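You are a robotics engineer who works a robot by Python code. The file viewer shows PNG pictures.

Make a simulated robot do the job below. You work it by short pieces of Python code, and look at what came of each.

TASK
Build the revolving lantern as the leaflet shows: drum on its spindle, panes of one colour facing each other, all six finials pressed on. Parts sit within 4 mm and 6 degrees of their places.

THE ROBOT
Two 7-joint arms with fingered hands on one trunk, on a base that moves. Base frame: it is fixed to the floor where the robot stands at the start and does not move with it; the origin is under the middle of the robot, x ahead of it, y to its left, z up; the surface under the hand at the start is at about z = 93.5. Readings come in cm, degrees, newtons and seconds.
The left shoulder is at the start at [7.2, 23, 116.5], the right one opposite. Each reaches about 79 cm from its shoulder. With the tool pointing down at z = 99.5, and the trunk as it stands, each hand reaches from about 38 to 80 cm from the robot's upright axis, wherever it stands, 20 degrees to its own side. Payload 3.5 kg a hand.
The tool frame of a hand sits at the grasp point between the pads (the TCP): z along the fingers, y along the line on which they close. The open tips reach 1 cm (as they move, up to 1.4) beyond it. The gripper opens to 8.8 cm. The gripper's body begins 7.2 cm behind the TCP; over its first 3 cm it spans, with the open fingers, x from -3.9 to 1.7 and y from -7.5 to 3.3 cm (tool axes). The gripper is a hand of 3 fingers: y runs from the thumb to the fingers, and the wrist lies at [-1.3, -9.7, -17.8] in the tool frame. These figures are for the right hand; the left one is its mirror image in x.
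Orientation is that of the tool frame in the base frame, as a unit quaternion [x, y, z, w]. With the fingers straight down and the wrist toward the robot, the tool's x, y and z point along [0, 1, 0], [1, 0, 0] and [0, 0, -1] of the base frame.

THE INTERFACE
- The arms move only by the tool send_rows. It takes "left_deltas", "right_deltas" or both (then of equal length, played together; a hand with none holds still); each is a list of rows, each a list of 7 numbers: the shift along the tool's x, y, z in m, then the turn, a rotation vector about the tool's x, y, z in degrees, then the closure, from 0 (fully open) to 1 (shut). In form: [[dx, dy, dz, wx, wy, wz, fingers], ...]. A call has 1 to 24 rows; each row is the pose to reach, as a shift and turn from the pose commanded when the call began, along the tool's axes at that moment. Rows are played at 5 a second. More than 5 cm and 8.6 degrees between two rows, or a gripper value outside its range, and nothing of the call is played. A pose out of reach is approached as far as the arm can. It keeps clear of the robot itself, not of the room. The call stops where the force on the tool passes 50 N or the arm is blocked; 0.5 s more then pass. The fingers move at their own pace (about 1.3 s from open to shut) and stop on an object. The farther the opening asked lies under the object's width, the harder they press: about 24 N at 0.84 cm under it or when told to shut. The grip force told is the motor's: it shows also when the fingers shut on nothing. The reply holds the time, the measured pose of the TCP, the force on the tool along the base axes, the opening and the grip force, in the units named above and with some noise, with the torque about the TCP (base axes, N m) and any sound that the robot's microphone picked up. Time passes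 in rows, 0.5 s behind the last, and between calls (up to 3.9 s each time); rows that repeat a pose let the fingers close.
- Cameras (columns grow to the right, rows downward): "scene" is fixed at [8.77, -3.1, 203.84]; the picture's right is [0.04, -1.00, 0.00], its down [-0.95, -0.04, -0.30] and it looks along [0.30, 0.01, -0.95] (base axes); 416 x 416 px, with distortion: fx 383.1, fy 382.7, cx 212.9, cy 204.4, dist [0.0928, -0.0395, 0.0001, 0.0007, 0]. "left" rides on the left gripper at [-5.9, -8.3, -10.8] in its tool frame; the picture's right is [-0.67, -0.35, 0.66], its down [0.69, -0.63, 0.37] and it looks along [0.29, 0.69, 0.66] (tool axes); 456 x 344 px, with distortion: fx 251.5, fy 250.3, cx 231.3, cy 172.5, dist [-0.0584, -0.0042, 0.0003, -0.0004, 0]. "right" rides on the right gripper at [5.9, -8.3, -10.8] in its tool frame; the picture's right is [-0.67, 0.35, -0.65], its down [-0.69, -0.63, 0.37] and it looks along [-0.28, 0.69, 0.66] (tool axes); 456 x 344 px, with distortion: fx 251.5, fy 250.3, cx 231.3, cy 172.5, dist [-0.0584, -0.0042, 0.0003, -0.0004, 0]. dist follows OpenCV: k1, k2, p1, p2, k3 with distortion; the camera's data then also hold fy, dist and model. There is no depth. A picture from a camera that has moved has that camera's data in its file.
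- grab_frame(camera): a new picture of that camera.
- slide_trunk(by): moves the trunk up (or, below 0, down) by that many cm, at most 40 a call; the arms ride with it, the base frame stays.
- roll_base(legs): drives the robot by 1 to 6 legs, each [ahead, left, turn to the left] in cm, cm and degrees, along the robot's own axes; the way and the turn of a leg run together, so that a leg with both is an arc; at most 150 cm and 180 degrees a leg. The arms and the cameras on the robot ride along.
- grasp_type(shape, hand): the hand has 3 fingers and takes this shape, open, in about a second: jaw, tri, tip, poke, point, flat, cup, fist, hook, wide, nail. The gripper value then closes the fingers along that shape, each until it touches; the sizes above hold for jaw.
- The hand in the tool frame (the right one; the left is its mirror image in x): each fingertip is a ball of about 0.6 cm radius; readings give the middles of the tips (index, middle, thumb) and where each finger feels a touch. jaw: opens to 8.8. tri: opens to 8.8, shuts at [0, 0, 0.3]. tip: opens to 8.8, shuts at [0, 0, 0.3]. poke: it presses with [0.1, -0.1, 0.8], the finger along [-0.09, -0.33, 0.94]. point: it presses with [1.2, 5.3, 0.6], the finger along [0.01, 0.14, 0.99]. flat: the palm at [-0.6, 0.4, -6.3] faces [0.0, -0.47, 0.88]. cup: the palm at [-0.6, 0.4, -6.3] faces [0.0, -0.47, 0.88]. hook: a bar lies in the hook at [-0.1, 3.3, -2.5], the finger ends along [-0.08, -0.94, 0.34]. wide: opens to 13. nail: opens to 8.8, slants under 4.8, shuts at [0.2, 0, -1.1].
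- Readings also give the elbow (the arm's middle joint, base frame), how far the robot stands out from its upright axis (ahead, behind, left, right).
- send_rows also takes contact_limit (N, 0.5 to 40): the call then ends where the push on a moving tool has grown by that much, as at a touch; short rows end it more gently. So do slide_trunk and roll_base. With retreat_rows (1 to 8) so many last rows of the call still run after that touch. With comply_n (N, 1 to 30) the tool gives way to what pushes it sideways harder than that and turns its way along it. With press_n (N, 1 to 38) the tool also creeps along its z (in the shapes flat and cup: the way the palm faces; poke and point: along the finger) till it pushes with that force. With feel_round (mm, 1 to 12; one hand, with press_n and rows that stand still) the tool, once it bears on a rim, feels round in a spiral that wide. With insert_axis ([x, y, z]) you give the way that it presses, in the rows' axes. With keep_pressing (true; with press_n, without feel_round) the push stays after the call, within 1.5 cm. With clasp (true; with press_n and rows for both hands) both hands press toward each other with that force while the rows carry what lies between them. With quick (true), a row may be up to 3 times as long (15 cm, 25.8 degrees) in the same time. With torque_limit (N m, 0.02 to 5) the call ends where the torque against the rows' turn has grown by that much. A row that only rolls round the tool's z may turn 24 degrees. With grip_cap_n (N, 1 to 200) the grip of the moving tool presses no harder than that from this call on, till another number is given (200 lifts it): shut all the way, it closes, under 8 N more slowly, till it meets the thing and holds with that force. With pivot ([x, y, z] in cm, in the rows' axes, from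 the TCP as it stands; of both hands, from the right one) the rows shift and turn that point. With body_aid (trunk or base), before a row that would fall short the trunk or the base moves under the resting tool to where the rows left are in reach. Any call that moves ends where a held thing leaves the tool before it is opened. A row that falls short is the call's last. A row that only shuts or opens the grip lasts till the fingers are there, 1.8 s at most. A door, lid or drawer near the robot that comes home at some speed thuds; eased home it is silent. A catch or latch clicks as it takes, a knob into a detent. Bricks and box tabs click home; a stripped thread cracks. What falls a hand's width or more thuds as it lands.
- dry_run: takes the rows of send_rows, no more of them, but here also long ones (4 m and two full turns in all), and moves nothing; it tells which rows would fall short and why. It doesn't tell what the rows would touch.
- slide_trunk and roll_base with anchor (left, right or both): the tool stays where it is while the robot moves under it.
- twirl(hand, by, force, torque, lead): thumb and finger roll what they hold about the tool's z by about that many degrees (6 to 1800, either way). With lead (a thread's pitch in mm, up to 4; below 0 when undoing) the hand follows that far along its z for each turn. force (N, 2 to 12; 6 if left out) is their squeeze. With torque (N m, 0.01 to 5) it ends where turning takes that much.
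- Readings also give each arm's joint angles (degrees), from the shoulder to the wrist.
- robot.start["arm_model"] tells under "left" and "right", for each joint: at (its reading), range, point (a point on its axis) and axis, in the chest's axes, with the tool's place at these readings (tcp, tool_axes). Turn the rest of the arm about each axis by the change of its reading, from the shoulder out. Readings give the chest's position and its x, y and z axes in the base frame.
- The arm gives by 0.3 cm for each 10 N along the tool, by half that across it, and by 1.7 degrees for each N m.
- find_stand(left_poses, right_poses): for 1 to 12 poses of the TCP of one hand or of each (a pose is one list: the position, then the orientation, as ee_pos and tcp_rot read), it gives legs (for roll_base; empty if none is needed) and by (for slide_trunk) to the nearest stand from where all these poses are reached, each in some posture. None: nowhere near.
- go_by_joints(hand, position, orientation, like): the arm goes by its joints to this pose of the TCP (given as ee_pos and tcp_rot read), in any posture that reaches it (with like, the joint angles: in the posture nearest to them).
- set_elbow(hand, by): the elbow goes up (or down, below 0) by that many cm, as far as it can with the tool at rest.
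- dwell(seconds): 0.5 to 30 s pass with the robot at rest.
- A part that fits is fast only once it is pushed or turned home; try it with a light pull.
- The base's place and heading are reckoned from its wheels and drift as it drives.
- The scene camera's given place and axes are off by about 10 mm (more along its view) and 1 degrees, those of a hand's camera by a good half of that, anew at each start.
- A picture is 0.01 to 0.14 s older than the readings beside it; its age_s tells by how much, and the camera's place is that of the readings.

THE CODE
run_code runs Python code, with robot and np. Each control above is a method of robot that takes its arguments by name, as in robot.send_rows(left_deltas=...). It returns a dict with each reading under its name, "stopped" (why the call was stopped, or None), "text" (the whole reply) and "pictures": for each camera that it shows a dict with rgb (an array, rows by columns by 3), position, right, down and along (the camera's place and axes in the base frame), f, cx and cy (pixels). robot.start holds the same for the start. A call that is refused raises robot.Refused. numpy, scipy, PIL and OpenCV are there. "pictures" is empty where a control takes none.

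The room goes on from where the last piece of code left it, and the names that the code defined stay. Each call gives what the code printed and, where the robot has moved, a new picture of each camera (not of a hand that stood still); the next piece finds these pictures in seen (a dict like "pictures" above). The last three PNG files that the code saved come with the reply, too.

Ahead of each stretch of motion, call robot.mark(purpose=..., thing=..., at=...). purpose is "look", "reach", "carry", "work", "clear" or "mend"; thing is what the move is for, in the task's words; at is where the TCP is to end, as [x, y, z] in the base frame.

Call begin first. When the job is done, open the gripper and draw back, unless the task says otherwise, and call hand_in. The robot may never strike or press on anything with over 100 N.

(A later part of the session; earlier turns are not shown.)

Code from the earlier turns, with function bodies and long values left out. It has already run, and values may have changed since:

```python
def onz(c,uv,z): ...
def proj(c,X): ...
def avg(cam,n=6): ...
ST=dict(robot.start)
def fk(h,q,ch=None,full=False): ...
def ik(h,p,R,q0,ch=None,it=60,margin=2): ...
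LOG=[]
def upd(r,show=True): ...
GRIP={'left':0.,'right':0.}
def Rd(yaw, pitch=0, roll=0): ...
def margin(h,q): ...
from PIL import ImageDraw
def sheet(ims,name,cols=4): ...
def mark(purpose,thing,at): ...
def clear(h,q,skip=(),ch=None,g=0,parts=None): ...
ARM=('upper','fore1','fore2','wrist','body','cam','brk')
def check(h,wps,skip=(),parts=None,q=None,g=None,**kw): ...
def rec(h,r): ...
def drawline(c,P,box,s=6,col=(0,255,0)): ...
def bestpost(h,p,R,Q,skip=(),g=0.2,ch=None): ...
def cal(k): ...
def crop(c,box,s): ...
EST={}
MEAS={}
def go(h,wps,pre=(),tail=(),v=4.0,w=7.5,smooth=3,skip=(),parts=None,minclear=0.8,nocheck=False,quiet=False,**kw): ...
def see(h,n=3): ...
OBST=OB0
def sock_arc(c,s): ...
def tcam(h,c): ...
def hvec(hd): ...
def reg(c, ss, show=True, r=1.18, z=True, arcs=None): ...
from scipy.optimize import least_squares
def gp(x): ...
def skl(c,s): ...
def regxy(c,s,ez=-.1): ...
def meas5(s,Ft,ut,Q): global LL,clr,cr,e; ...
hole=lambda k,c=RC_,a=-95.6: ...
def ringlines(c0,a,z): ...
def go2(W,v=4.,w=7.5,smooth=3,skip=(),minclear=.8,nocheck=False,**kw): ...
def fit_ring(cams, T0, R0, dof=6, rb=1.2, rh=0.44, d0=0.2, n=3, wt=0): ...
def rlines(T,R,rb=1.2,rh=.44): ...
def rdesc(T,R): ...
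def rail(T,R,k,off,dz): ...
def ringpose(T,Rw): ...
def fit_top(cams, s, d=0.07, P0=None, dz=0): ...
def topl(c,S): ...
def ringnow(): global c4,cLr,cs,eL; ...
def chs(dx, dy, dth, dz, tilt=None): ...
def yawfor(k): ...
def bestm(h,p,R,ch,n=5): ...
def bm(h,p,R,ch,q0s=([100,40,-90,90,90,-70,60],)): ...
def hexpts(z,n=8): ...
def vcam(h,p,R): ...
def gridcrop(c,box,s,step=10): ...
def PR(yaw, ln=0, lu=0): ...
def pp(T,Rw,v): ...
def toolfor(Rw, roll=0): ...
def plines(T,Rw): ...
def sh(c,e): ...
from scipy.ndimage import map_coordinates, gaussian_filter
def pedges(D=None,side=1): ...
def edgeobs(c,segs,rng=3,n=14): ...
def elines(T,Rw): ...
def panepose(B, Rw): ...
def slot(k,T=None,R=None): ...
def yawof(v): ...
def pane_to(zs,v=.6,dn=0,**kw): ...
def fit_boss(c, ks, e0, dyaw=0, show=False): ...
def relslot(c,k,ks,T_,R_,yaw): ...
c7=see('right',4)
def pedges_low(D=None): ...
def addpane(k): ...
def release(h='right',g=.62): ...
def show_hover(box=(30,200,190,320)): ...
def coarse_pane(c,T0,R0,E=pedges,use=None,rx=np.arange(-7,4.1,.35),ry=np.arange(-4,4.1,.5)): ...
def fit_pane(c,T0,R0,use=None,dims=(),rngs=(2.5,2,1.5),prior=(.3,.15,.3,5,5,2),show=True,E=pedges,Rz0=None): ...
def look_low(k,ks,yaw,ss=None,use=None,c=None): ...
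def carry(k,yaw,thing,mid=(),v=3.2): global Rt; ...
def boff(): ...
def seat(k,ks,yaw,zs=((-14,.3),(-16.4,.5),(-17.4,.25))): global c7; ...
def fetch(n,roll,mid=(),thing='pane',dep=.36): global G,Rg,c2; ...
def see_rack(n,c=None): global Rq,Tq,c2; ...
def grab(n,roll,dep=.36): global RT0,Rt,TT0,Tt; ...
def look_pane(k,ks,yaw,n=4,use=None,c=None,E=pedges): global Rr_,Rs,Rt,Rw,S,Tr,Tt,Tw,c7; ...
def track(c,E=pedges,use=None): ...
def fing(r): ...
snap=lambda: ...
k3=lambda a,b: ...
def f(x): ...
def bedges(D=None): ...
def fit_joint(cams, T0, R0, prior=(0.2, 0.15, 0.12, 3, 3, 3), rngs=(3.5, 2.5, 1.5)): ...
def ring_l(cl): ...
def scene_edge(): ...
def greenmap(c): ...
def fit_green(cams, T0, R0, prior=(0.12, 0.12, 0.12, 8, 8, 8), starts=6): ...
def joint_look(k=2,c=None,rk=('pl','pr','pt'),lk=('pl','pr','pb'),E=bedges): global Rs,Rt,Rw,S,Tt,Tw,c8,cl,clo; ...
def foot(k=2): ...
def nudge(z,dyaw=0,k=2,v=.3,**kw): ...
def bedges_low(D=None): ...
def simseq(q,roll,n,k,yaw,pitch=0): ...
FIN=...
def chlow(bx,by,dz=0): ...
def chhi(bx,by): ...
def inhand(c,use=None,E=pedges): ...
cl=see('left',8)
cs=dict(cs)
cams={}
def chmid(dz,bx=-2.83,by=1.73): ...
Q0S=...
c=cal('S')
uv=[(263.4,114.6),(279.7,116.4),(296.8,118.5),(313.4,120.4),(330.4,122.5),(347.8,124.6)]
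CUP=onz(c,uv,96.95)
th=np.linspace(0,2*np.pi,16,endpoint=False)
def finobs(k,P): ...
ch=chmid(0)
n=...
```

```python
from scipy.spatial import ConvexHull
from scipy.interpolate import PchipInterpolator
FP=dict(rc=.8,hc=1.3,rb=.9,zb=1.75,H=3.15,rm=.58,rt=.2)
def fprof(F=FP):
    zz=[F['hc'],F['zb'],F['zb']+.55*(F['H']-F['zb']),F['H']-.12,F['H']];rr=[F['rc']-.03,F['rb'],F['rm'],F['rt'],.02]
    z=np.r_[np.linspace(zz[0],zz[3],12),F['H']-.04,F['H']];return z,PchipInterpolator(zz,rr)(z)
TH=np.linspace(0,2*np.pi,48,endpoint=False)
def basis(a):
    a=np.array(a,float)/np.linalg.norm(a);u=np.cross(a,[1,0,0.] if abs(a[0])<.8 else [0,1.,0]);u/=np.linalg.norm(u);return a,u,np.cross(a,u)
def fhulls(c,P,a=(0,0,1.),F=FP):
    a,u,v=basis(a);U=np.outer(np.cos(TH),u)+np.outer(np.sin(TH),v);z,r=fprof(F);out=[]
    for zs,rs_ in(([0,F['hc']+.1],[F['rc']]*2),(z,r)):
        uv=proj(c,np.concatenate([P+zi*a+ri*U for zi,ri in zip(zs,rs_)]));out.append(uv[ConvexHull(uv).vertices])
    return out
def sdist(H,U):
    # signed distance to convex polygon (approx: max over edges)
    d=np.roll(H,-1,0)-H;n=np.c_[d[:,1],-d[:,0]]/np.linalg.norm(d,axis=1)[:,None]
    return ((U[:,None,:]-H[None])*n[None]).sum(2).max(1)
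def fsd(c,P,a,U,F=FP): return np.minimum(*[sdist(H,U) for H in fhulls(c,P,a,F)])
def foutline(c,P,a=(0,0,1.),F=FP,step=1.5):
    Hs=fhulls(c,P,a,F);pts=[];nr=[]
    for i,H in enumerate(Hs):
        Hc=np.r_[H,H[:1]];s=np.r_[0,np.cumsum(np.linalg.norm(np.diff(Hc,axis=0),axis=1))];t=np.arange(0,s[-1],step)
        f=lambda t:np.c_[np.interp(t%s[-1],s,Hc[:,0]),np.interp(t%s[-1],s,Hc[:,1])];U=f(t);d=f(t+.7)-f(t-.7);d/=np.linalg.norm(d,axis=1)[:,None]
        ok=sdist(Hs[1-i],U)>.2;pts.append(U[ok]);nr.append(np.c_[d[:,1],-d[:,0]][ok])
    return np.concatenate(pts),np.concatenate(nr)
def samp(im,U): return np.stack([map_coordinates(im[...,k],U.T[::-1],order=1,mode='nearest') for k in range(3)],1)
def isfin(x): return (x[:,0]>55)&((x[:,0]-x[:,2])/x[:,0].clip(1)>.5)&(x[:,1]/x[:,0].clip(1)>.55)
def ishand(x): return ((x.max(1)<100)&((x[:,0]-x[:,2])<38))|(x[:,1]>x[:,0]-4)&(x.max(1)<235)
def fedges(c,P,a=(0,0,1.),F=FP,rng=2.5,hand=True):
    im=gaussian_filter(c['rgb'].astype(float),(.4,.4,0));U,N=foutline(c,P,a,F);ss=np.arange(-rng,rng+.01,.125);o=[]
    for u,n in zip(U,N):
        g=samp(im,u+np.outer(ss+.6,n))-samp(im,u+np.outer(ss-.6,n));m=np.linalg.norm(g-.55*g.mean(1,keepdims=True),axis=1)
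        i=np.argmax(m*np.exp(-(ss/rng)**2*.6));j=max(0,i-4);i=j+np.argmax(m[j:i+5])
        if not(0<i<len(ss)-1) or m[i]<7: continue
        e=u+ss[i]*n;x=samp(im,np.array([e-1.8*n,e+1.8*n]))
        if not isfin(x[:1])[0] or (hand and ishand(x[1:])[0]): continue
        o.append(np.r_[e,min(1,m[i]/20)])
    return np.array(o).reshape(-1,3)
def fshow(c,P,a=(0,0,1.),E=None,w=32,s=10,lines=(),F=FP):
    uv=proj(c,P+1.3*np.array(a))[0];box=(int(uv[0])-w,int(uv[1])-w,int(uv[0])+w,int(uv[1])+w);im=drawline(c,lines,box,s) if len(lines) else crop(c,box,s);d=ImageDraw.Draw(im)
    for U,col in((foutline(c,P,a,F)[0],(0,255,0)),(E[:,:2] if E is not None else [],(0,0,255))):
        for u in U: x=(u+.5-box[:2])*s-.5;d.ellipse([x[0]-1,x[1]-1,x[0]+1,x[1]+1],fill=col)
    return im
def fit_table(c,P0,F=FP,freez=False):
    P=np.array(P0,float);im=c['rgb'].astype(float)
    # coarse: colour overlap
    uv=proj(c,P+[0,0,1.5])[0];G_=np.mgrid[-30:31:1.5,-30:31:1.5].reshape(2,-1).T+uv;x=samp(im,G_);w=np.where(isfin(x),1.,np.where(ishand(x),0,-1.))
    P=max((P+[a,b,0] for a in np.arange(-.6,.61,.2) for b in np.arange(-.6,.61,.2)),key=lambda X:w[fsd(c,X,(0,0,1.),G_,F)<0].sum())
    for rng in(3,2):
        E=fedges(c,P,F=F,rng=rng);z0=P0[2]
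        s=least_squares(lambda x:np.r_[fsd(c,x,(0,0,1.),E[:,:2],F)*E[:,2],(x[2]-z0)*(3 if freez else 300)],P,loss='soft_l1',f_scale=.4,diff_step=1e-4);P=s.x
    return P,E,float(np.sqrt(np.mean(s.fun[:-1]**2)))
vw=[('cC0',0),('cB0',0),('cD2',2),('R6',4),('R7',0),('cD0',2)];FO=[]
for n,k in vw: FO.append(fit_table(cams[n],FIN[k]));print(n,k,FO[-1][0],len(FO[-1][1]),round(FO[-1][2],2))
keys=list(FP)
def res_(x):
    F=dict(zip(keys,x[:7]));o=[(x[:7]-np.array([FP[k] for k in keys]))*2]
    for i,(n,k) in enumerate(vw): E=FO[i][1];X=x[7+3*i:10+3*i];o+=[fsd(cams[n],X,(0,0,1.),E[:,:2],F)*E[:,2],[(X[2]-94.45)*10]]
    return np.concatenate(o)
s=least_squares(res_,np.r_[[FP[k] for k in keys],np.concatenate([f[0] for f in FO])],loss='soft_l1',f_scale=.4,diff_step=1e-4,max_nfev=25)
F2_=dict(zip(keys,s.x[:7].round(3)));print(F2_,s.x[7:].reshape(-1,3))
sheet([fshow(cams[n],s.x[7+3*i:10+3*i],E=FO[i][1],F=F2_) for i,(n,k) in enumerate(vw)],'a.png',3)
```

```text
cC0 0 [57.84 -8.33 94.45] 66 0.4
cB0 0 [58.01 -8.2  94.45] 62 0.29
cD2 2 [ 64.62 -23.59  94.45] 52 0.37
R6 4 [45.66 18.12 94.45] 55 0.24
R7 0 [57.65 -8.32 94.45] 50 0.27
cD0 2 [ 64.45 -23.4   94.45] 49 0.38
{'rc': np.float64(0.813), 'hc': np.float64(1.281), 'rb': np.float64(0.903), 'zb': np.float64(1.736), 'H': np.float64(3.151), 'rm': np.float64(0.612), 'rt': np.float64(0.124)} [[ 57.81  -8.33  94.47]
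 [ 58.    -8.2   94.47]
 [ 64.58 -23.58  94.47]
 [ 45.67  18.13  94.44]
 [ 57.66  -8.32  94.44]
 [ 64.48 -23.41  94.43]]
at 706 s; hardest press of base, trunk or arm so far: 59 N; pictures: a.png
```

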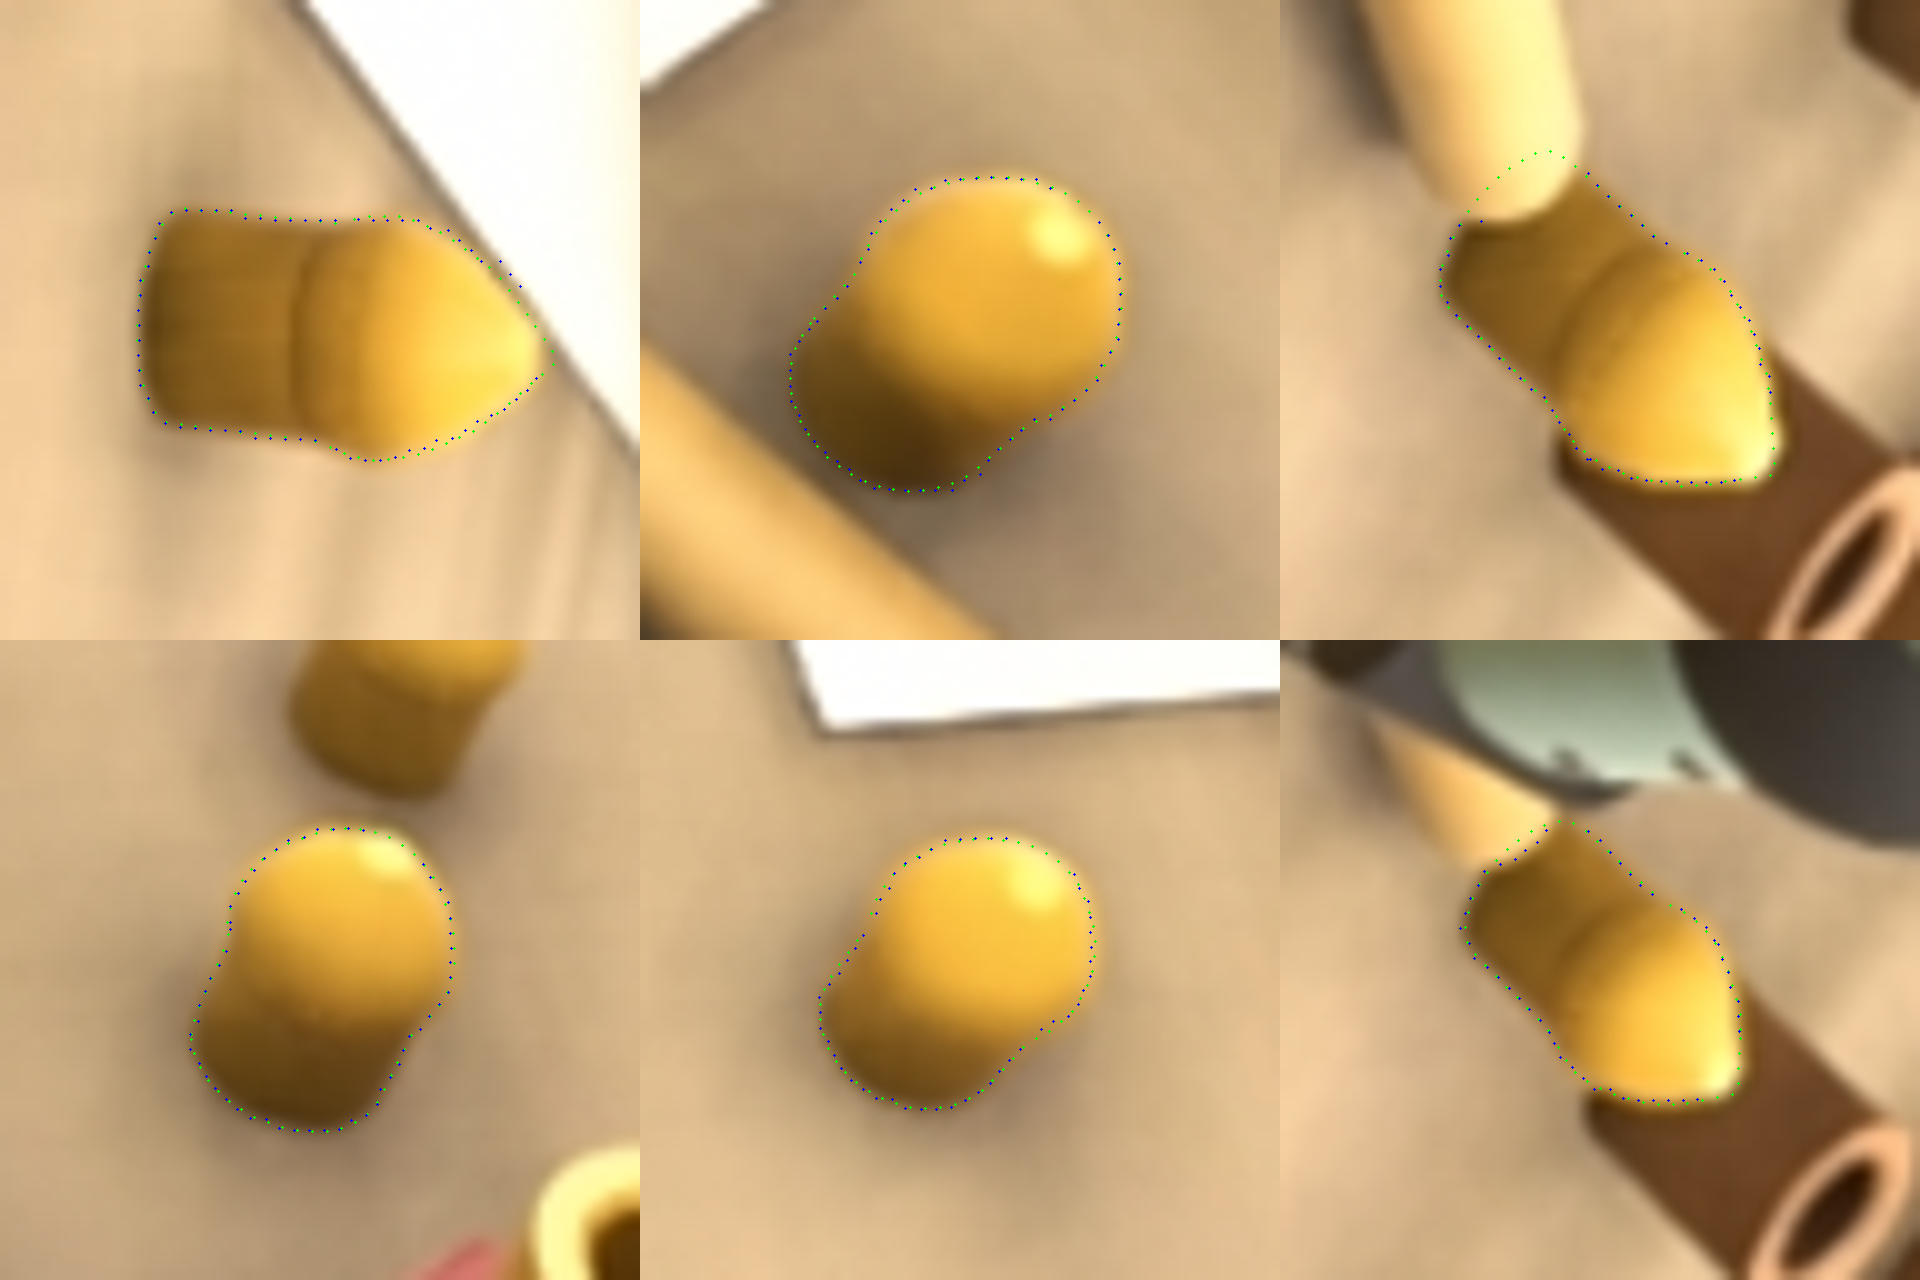

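```python
FP.update({k:float(v) for k,v in F2_.items()});FP['H']=3.1
FIN[0]=np.array([57.95,-8.28,94.45]);finobs(0,FIN[0])
P4=fit_table(cl,FIN[4]);P5=fit_table(cl,FIN[5]);print(P4[0],P4[2],P5[0],P5[2])
SX={'right':1,'left':-1}
def FT_(h): return np.array([-.17*SX[h],.04,.3+.95])   # finial base in the tool frame
def fpose(h,P,yaw,dz=0): R=Rd(yaw);return P+[0,0,dz]-R@FT_(h),R
pR,RR_=fpose('right',FIN[0],72,24.6);pL,RL_=fpose('left',FIN[5],-35,24.6)
for h,p,R in(('right',pR,RR_),('left',pL,RL_)):
    q,_,_=check(h,[(p,R,.66)])
    for t in np.linspace(0,1,5):
        ch=chmid(20*(1-t));q,e=ik(h,p-[0,0,20.4*t],R,q,ch);print('  ',t,q.round(),round(e,2),round(margin(h,q)),clear(h,q,(),ch,.66),clear(h,q,(),ch,.66,parts=ARM),fk(h,q,ch,True)[2][3].round())
```

```text
[46.08 18.17 94.45] 0.2609778004705984 [48.45 21.93 94.45] 0.23216511058314548
check right rows 8 ikerr 0.01 margin 29 dq 3 clear (np.float64(2.7), 'fing2', 'stand') q [ 77.  29. -41.  47. 117. -93. -18.] elbow [ 30. -28. 132.]
   0.0 [ 76.  30. -41.  48. 117. -93. -18.] 0.01 46 (np.float64(2.7), 'fing2', 'stand') (np.float64(7.0), 'body', 'stand') [ 30. -28. 132.]
   0.25 [ 76.  33. -41.  55. 117. -93. -14.] 0.0 47 (np.float64(2.0), 'fing', 'stand') (np.float64(3.9), 'body', 'stand') [ 30. -29. 126.]
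   0.5 [ 76.  35. -41.  61. 117. -93. -11.] 0.0 47 (np.float64(3.4), 'fing', 'stand') (np.float64(3.7), 'body', 'stand') [ 31. -30. 121.]
   0.75 [ 76.  38. -40.  66. 117. -93.  -8.] 0.0 47 (np.float64(4.4), 'fing', 'q0') (np.float64(5.6), 'body', 'stand') [ 32. -32. 115.]
   1.0 [ 77.  40. -40.  71. 117. -93.  -5.] 0.0 47 (np.float64(1.8), 'fing2', 'f0') (np.float64(5.9), 'body', 'q0') [ 33. -33. 109.]
check left rows 5 ikerr 0.00 margin 29 dq 8 clear (np.float64(9.0), 'fing2', 'q2') q [ 52.  53. -29. 101.  96. -94.  39.] elbow [ 21.  45. 127.]
   0.0 [ 51.  53. -30. 101.  96. -94.  39.] 0.01 43 (np.float64(9.5), 'fing2', 'q2') (np.float64(14.8), 'body', 'q2') [ 21.  45. 127.]
   0.25 [ 52.  54. -28. 104.  97. -94.  41.] 0.0 40 (np.float64(7.6), 'fing2', 'q2') (np.float64(11.1), 'body', 'q2') [ 22.  46. 121.]
   0.5 [ 53.  56. -27. 108.  97. -95.  43.] 0.0 36 (np.float64(7.0), 'fing', 'q2') (np.float64(8.4), 'body', 'q2') [ 22.  47. 116.]
   0.75 [ 53.  58. -26. 111.  98. -95.  45.] 0.0 33 (np.float64(6.4), 'fing2', 'f5') (np.float64(7.6), 'body', 'ring') [ 23.  47. 111.]
   1.0 [ 54.  60. -25. 114.  99. -96.  47.] 0.0 30 (np.float64(1.8), 'fing2', 'f5') (np.float64(7.6), 'body', 'f5') [ 24.  48. 106.]
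at 706 s; hardest press of base, trunk or arm so far: 59 N; pictures: none, as the robot has not moved
```

```python
pR2=pR-3.5*hvec(72)
q,_,_=check('right',[(pR2,RR_,.66)])
for t in np.linspace(0,1,9):
    ch=chmid(20*(1-t));q,e=ik('right',pR2-[0,0,20.4*t],RR_,q,ch);print('  ',t,clear('right',q,(),ch,.66))
mark('reach','finial',pR2)
r=go2({'right':[(pR2,RR_,.66)],'left':[(pL,RL_,.66)]})
mark('reach','finial',pR2-[0,0,20])
r=upd(robot.slide_trunk(by=-20))
for h in('right','left'): EST[h]=MEAS[h]=rec(h,r);print(h,MEAS[h][0],yawof(MEAS[h][1][:,1]),MEAS[h][1][:,2],r[h+'_joint angles'],r[h+'_elbow'],r[h+'_opening'],r[h+'_fingertips'])
print(r['stopped'],r['chest position'],r['chest axes'],r['robot x, y, heading'])
cr=see('right',4);cl=see('left',4)
A0=fit_table(cr,FIN[0]);A5=fit_table(cl,FIN[5]);print(A0[0],A0[2],A5[0],A5[2])
sheet([fshow(cr,A0[0],E=A0[1],w=45,s=10),fshow(cl,A5[0],E=A5[1],w=45,s=10)],'a.png',2)
```

```text
check right rows 8 ikerr 0.01 margin 29 dq 3 clear (np.float64(3.2), 'fing2', 'p5') q [ 73.  35. -40.  54. 119. -95. -17.] elbow [ 29. -31. 132.]
   0.0 (np.float64(4.3), 'fing', 'stand')
   0.125 (np.float64(3.5), 'fing', 'stand')
   0.25 (np.float64(3.7), 'fing', 'stand')
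   0.375 (np.float64(4.0), 'fing', 'stand')
   0.5 (np.float64(5.0), 'fing', 'stand')
   0.625 (np.float64(5.4), 'fing', 'q0')
   0.75 (np.float64(5.4), 'fing', 'q0')
   0.875 (np.float64(3.8), 'fing2', 'f0')
   1.0 (np.float64(1.4), 'fing2', 'f0')
right plan 8 (np.float64(2.9), 'fing2', 'p5') margin 34 dq 3
left plan 8 (np.float64(8.7), 'fing2', 'q2') margin 33 dq 4
  right t 707.8 None at [ 56.63 -11.6  120.2 ] err [-0.07 -0.   -0.1 ] q [ 73.  35. -40.  56. 120. -95. -16.]
  left t 707.8 None at [ 48.04  21.78 120.57] err [-0.48  0.16  0.27] q [ 51.  55. -28. 104.  97. -94.  40.]
right [ 56.53 -11.57 100.62] 72.4340447477056 [ 0.01  0.   -1.  ] [73.5, 43.5, -35.0, 75.0, 118.6, -97.4, -4.3] [31.11, -34.9, 109.11] 3.07 [[0.5, 2.1, 0.29], [-0.86, 2.08, 0.31], [0.03, -2.19, 0.31]]
left [ 47.89  21.9  100.72] -35.12993518752852 [ 0.01 -0.   -1.  ] [63.4, 72.3, -40.2, 115.3, 99.5, -79.2, 44.3] [22.29, 49.91, 112.73] 3.07 [[-0.52, 2.09, 0.28], [0.92, 2.13, 0.4], [0.0, -2.24, 0.22]]
None [-1.28, 1.88, 114.1] [[0.9887, -0.0044, -0.15], [0.0044, 1.0, -0.0004], [0.15, -0.0002, 0.9887]] [-2.83, 1.73, -0.3]
[58.17 -8.36 94.45] 0.2858952992980745 [48.59 21.88 94.45] 0.3080111705134012
at 711 s; hardest press of base, trunk or arm so far: 59 N; pictures: scene, right, left, a.png
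```

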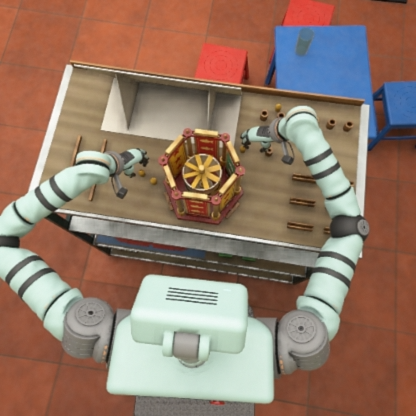

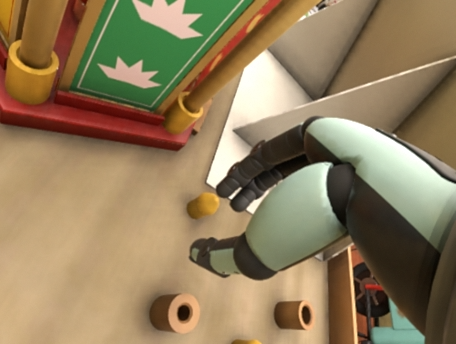

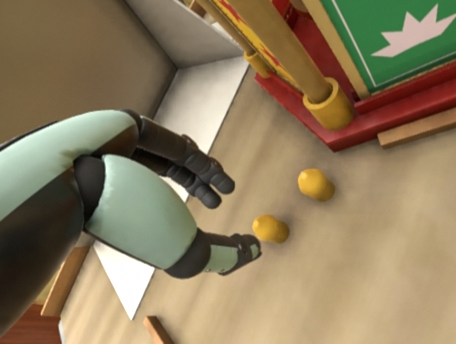

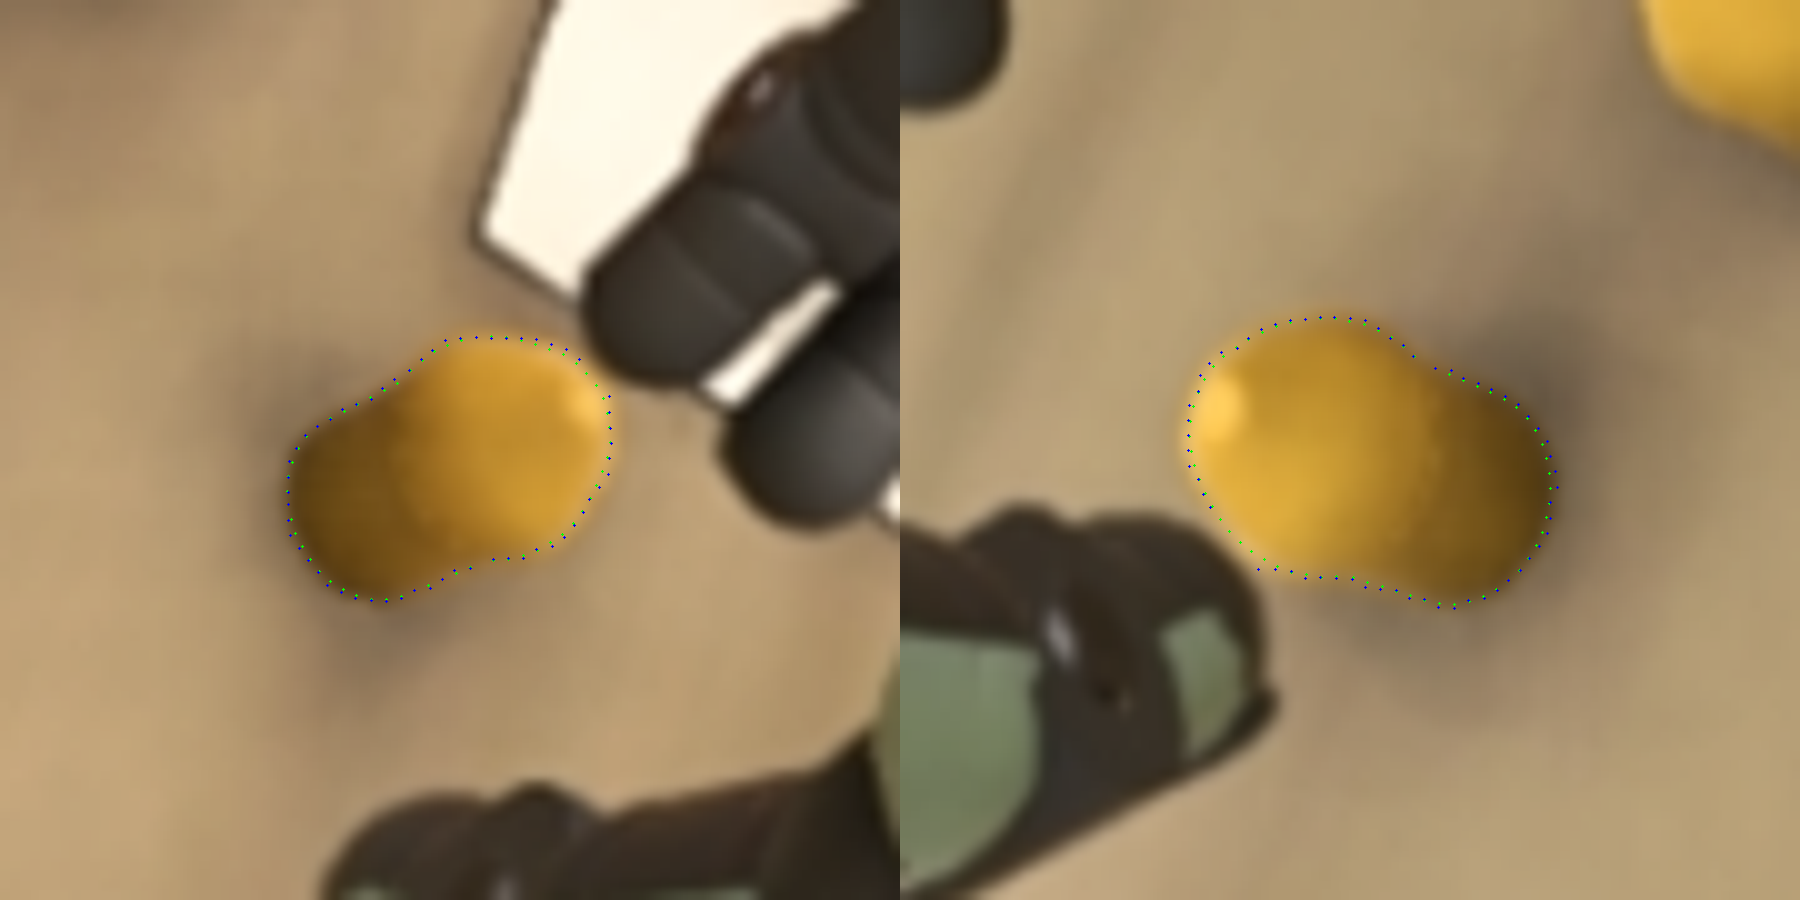

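```python
def fin_down(h,k,P,yaw,g=.66,**kw):
    EST[h]=MEAS[h];p,R=fpose(h,P,yaw);mark('reach','finial',p)
    return go(h,[(p+[0,0,3.4],R,g,1.5),(p+[0,0,.6],R,g,1.),(p,R,g,.4)],skip=('f%d'%k,),**kw)
def fin_look(h,k,n=4):
    global c7,PF
    c7=see(h,n);PF,E,rms=fit_table(c7,FIN[k]);p,R=MEAS[h];t=R.T@(PF-p)
    print('  finial',PF.round(2),'n',len(E),'rms %.2f'%rms,'in tool',t.round(2),'off',(t-FT_(h)).round(2),'tilt',R[:2,2].round(3),ST[h+'_fingertips'])
    fshow(c7,PF,E=E,w=50,s=10).save('a.png');return t-FT_(h)
FIN[0]=A0[0]
r=fin_down('right',0,A0[0],72,contact_limit=3)
d=fin_look('right',0)
```

```text
plan 9 rows, clear (np.float64(3.0), 'thumb', 'hs') margin 49 dq 2
 t 714.2 stop: - | at [58.14 -8.49 95.28] err [ 0.14 -0.14 -0.42] F [-0.3, 0.2, 0.5] open 3.07 gf 0.0 touch None
  finial [58.1  -8.51 94.45] n 66 rms 0.28 in tool [ 0.04 -0.03  0.83] off [ 0.21 -0.07 -0.42] tilt [0. 0.] [[0.5, 2.1, 0.29], [-0.86, 2.08, 0.31], [0.03, -2.19, 0.31]]
at 714 s; hardest press of base, trunk or arm so far: 59 N; pictures: scene, right, a.png
```

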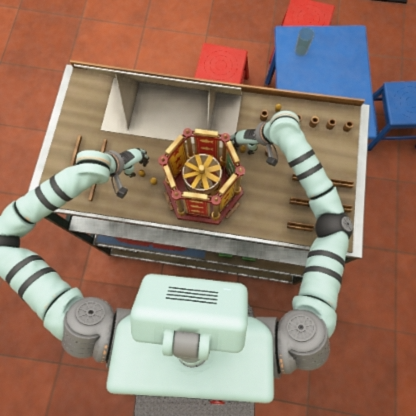

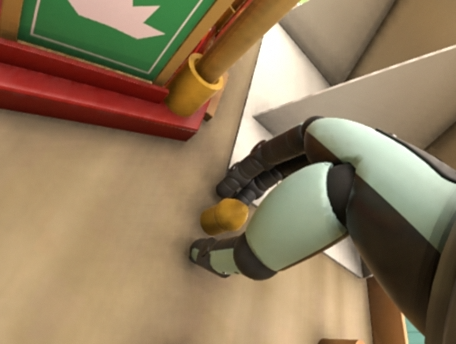

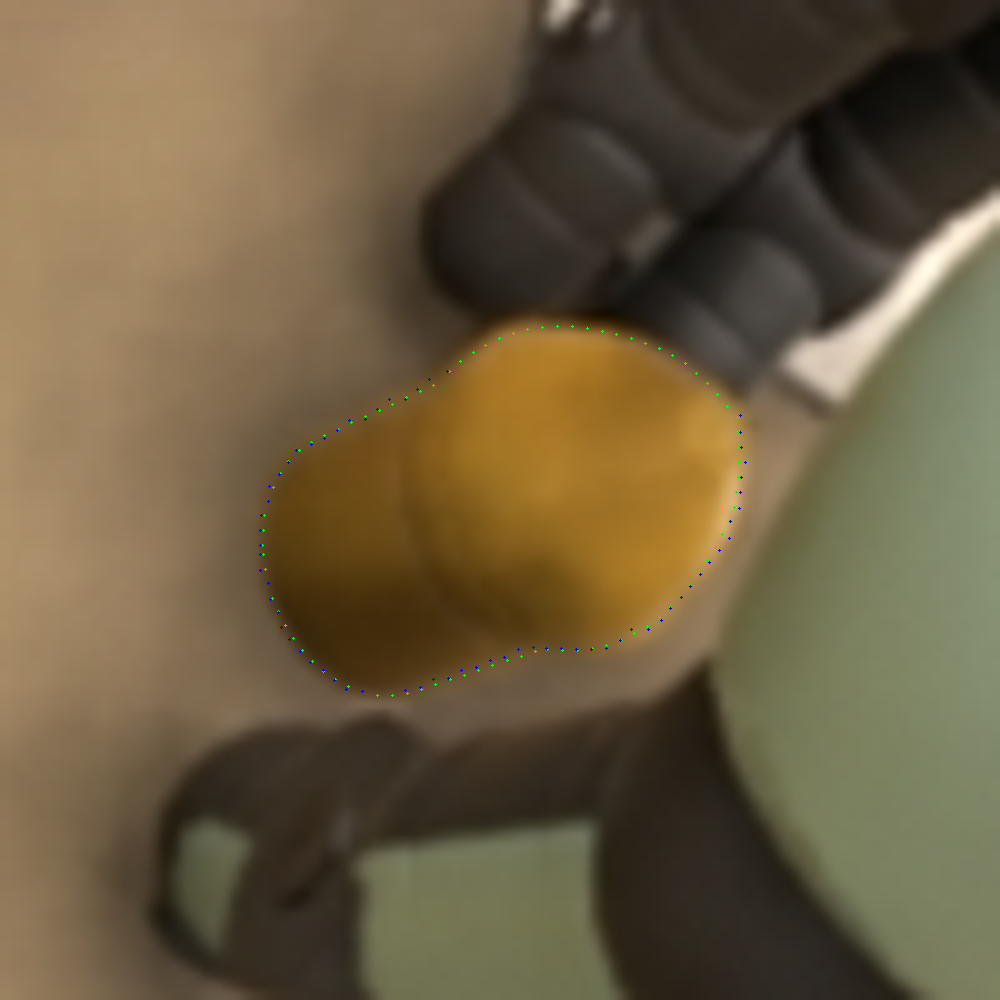

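```python
print(fit_table(c7,FIN[0],freez=True)[0]); co,e=reg(c7,[0,5],arcs=[sock_arc(c7,0),sock_arc(c7,5)])
print(robot.grab_frame(camera='right')['right_force'] if False else ST['right_force'])
def fin_fix(h,d,g=.66):
    p,R=MEAS[h];EST[h]=MEAS[h];mark('reach','finial',p+R@d);return go(h,[(p+R@d,R,g,.25)],nocheck=True,smooth=1)
r=fin_fix('right',d)
d=fin_look('right',0)
```

```text
[58.   -8.58 94.59]
  reg [ 0.22  0.44 -0.38] 13.0
[-0.3, 0.2, 0.5]
 t 714.9 stop: - | at [58.03 -8.53 95.82] err [ 0.11 -0.03  0.12] F [-0.5, 0.0, -0.1] open 3.07 gf 0.2 touch None
  finial [58.25 -8.5  94.45] n 60 rms 0.40 in tool [-0.2   0.09  1.37] off [-0.03  0.05  0.12] tilt [0. 0.] [[0.5, 2.1, 0.29], [-0.86, 2.08, 0.31], [0.03, -2.19, 0.31]]
at 715 s; hardest press of base, trunk or arm so far: 59 N; pictures: scene, right, a.png
```

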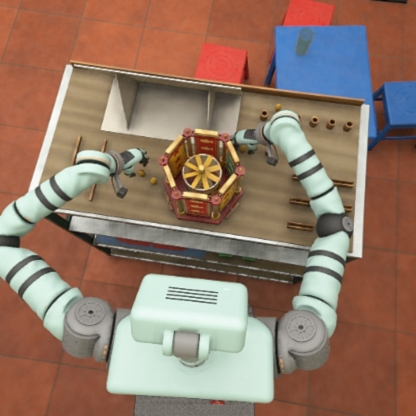

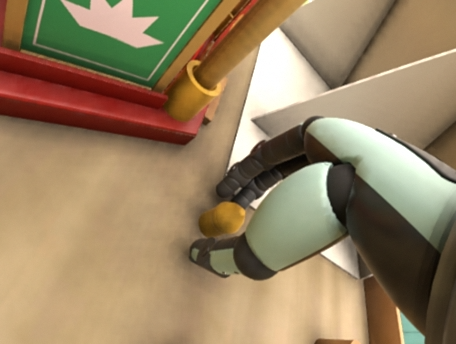

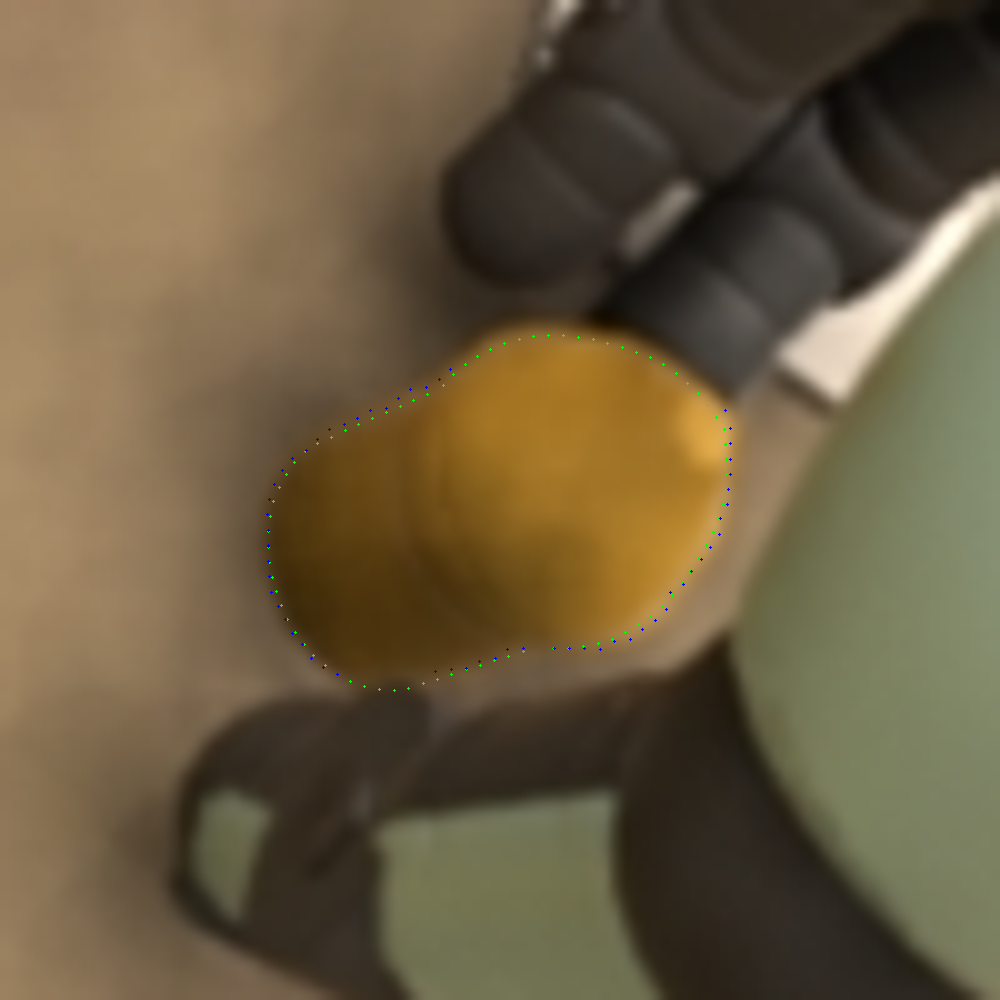

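```python
def fingh(h,r=None): r=r or ST;print('  ',r['time'],'open',r[h+'_opening'],'gf',r[h+'_grip_force'],r[h+'_fingertips'],r.get(h+'_touch'))
def fin_close(h,cap=11):
    mark('reach','finial',MEAS[h][0])
    r=upd(robot.send_rows(**{h+'_deltas':[[0,0,0,0,0,0,1.]]*2},grip_cap_n=cap));GRIP[h]=1.;fingh(h,r);print(r['stopped'],r[h+'_force']);return r
def fit_hand(h,c,T0=None,a0=(0,0,-1.),zw=2.,rngs=(3,2),tw=.15):
    # finial pose in the tool frame
    ct=tcam(h,c);T=np.array(FT_(h) if T0 is None else T0,float);z0=T[2];x=np.r_[T,a0[0],a0[1]]
    for rng in rngs:
        E=fedges(ct,x[:3],(x[3],x[4],-1),rng=rng)
        s=least_squares(lambda x:np.r_[fsd(ct,x[:3],(x[3],x[4],-1),E[:,:2])*E[:,2],(x[2]-z0)*zw,(x[:2]+x[3:]*(x[2]-.3)-FT_(h)[:2])*4,np.degrees(x[3:])*tw],x,loss='soft_l1',f_scale=.4,x_scale=.1);x=s.x
    a=np.array([x[3],x[4],-1]);a/=np.linalg.norm(a)
    print('  in hand',x[:3].round(2),'tilt',np.degrees(x[3:]).round(1),'n',len(E),'rms %.2f'%np.sqrt(np.mean(s.fun[:-5]**2)))
    return x[:3],a,E,ct
r=fin_close('right')
c7=see('right',4);Tf,af,E,ct=fit_hand('right',c7);fshow(ct,Tf,af,E,w=50).save('a.png')
```

```text
716.4 open 1.12 gf 6.1 [[0.52, 0.41, 0.11], [-0.81, 0.94, 0.21], [0.07, -0.6, 0.03]] None
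None [-0.1, -0.3, 0.2]
numpy/_core/fromnumeric.py:3860: RuntimeWarning: Mean of empty slice.
  return _methods._mean(a, axis=axis, dtype=dtype,
numpy/_core/_methods.py:144: RuntimeWarning: invalid value encountered in scalar divide
  ret = ret.dtype.type(ret / rcount)
  in hand [-0.17  0.04  1.25] tilt [0. 0.] n 0 rms nan
at 717 s; hardest press of base, trunk or arm so far: 59 N; pictures: scene, right, a.png
```

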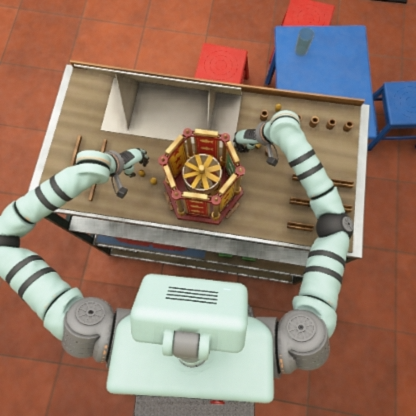

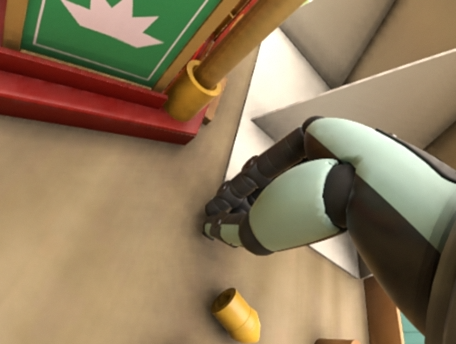

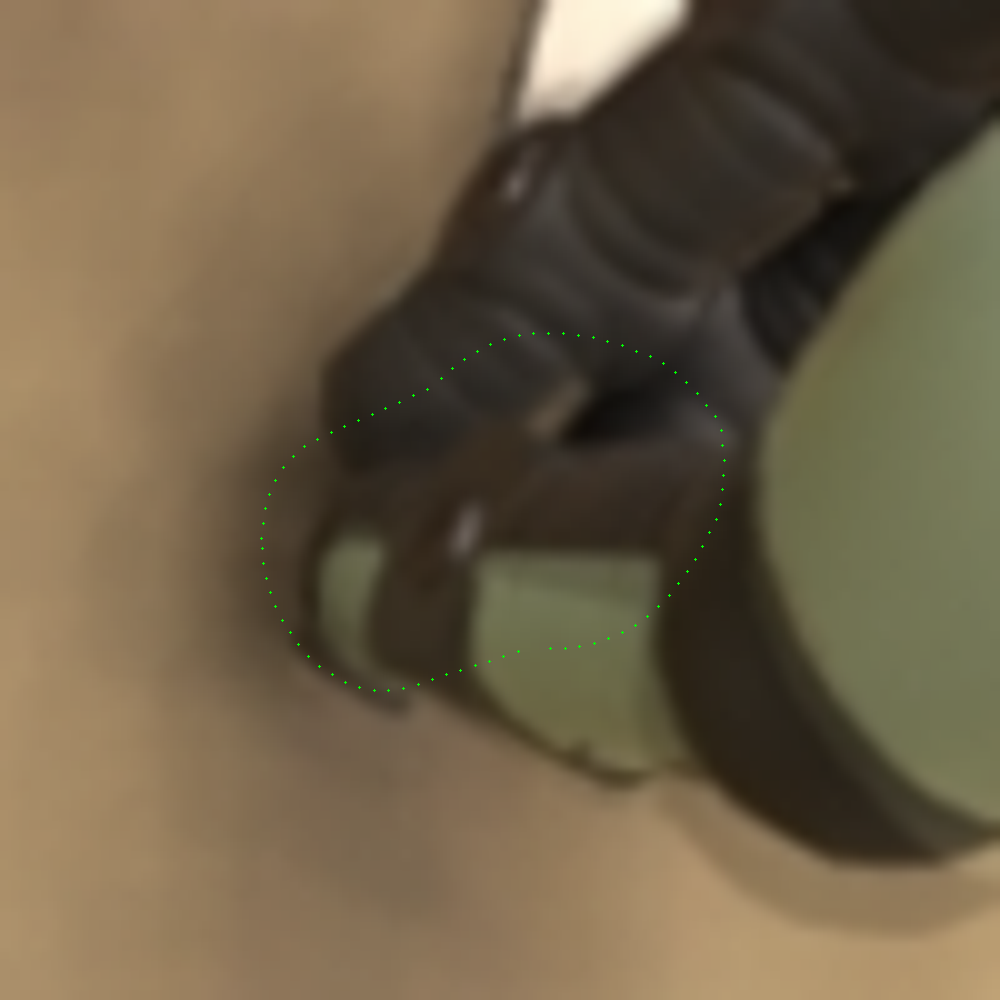

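```python
print(LOG[-1]['text'][:1500])
c7=see('right',4);crop(c7,(150,170,350,344),7).save('a.png')
r=upd(robot.grab_frame(camera='scene'));fingh('right',r)
cs=dict(cal('S'));cs['rgb']=avg('scene',6)['rgb'];gridcrop(cs,(220,95,330,190),12).save('b.png')
print(onz(c7,[(238,315)],95.3))
```

```text
time: 716.4
left_ee_pos: [48.09, 21.88, 100.53]
left_tcp_rot: [0.887, 0.462, 0.001, 0.001]
left_force: [-0.7, 1.2, 0.5]
left_mean force: [-0.04, -0.07, 0.04]
left_ft_torque: [-0.02, 0.0, -0.01]
left_opening: 3.07
left_grip_force: 0.1
left_shape: jaw
left_fingertips: [[-0.52, 2.09, 0.28], [0.92, 2.13, 0.4], [0.0, -2.24, 0.22]]
left_joint angles: [63.3, 72.2, -40.2, 115.2, 99.5, -79.1, 44.2]
left_elbow: [22.22, 49.82, 112.39]
right_ee_pos: [57.82, -8.39, 95.97]
right_tcp_rot: [0.156, 0.988, 0.001, 0.001]
right_force: [-0.1, -0.3, 0.2]
right_mean force: [0.08, 0.08, 0.08]
right_ft_torque: [0.03, -0.02, -0.01]
right_opening: 1.12
right_grip_force: 6.1
right_shape: jaw
right_fingertips: [[0.52, 0.41, 0.11], [-0.81, 0.94, 0.21], [0.07, -0.6, 0.03]]
right_joint angles: [72.0, 36.8, -36.7, 69.7, 111.4, -91.8, -8.4]
right_elbow: [31.65, -32.21, 106.55]
right joints allow a turn about the tool's z of: [170.0, -40.0]
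trunk travel left (down, up): [-21.6, 23.8]
robot x, y, heading: [-2.83, 1.73, -0.3]
stands out: [64.5, 25.0, 55.3, 41.5]
chest position: [-1.22, 1.92, 114.13]
chest axes: [[0.9885, -0.0045, -0.1512], [0.0044, 1.0, -0.0005], [0.1512, -0.0002, 0.9885]]
hardest press of base, trunk or arm so far: 59 N
stops so far: 1
Traceback (most recent call last):
  File "code399", line 3, in <module>
    r=upd(robot.grab_frame(camera='scene'));fingh('right',r)
                                            ~~~~~^^^^^^^^^^^
  File "code398", line 1, in fingh
    def fingh(h,r=None): r=r or ST;print('  ',r['time'],'open',r[h+'_opening'],'gf',r[h+'_grip_force'],r[h+'_fingertips'],r.get(h+'_touch'))
                                              ~^^^^^^^^
KeyError: 'time'
at 717 s; hardest press of base, trunk or arm so far: 59 N; pictures: a.png
```

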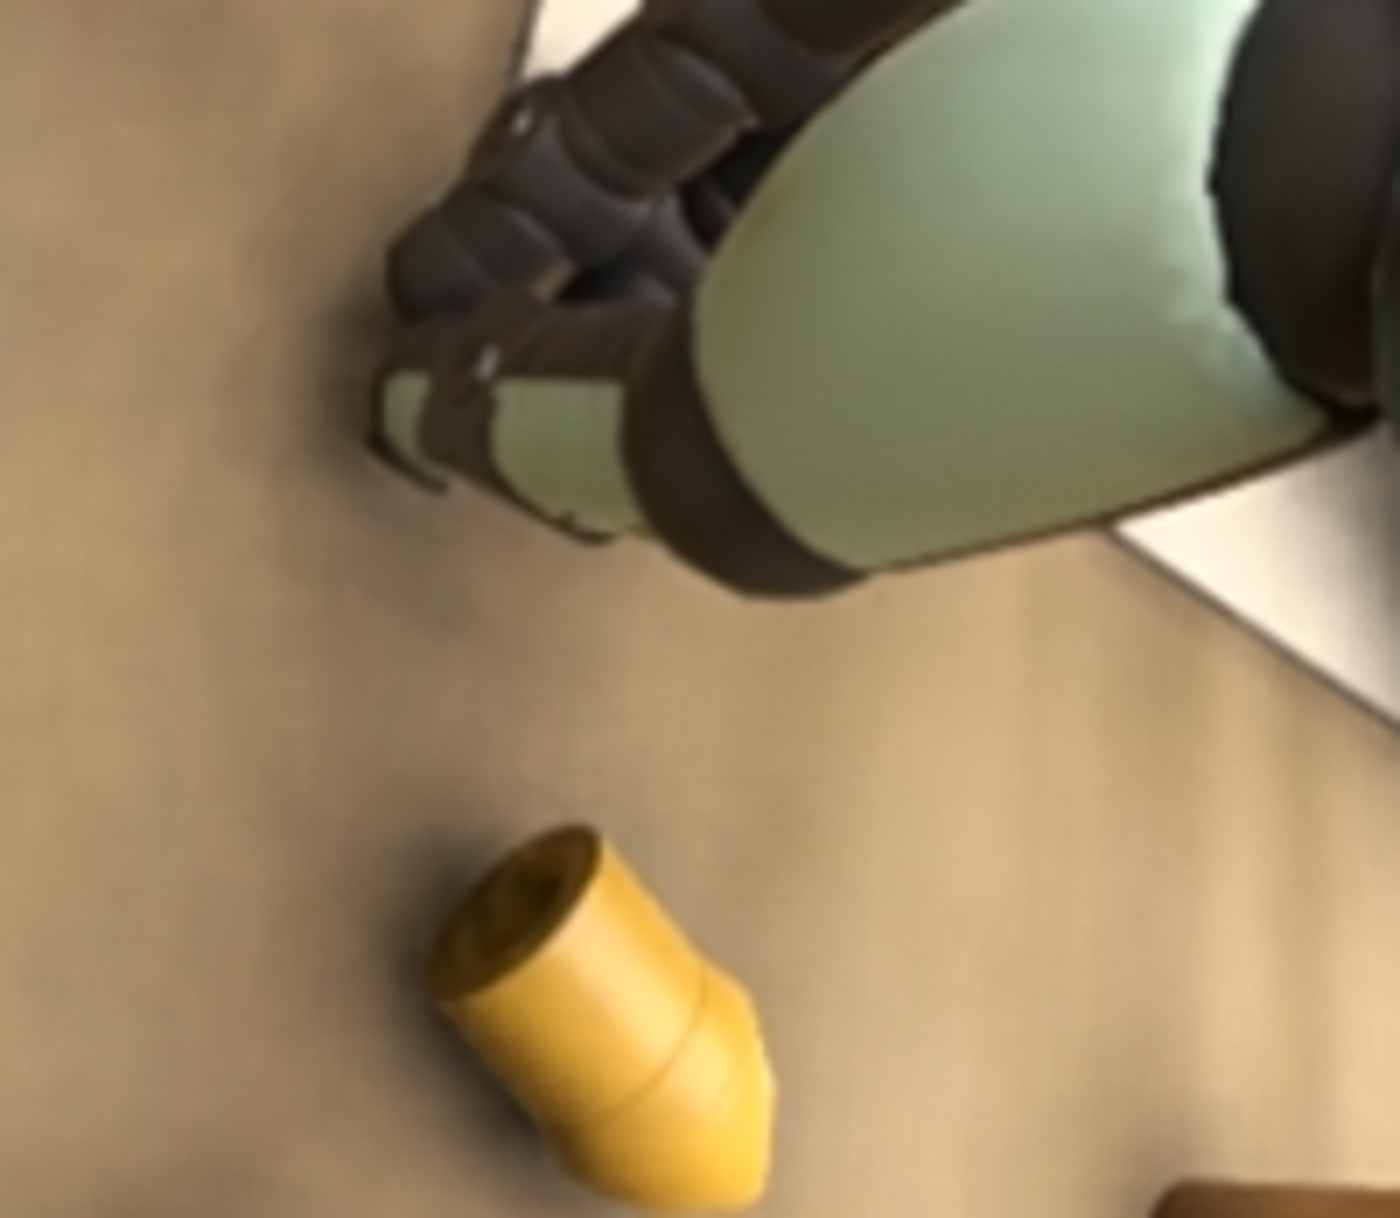

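```python
def lying(x):
    # x: base-centre x,y, heading ; rests on the collar's rim and the bulb
    t=np.radians(3.1);a=np.r_[np.cos(t)*hvec(x[2])[:2],np.sin(t)];return np.array([x[0],x[1],94.45+FP['rc']]),a
def fit_lying(c,x0,rngs=(4,3,2)):
    x=np.array(x0,float)
    for rng in rngs:
        E=fedges(c,*lying(x),rng=rng);s=least_squares(lambda x:fsd(c,*lying(x),E[:,:2])*E[:,2],x,loss='soft_l1',f_scale=.4,x_scale=[.1,.1,2],diff_step=1e-4);x=s.x
    print('  lying',x.round(2),len(E),'rms %.2f'%np.sqrt(np.mean(s.fun**2)));return x,E
B_=onz(c7,[(223.3,300.3)],95.25)[0];T_=onz(c7,[(256,339)],95.4)[0];print(B_,T_)
xl,E=fit_lying(c7,[B_[0],B_[1],yawof(T_-B_)])
fshow(c7,*lying(xl),E,w=40).save('a.png')
cs=dict(cal('S'));cs['rgb']=avg('scene',6)['rgb'];gridcrop(cs,(220,95,330,190),12).save('b.png')
```

```text
[ 59.46 -12.69  95.25] [ 61.99 -14.26  95.4 ]
  lying [ 59.47 -12.63 -33.13] 69 rms 0.45
at 717 s; hardest press of base, trunk or arm so far: 59 N; pictures: a.png, b.png
```

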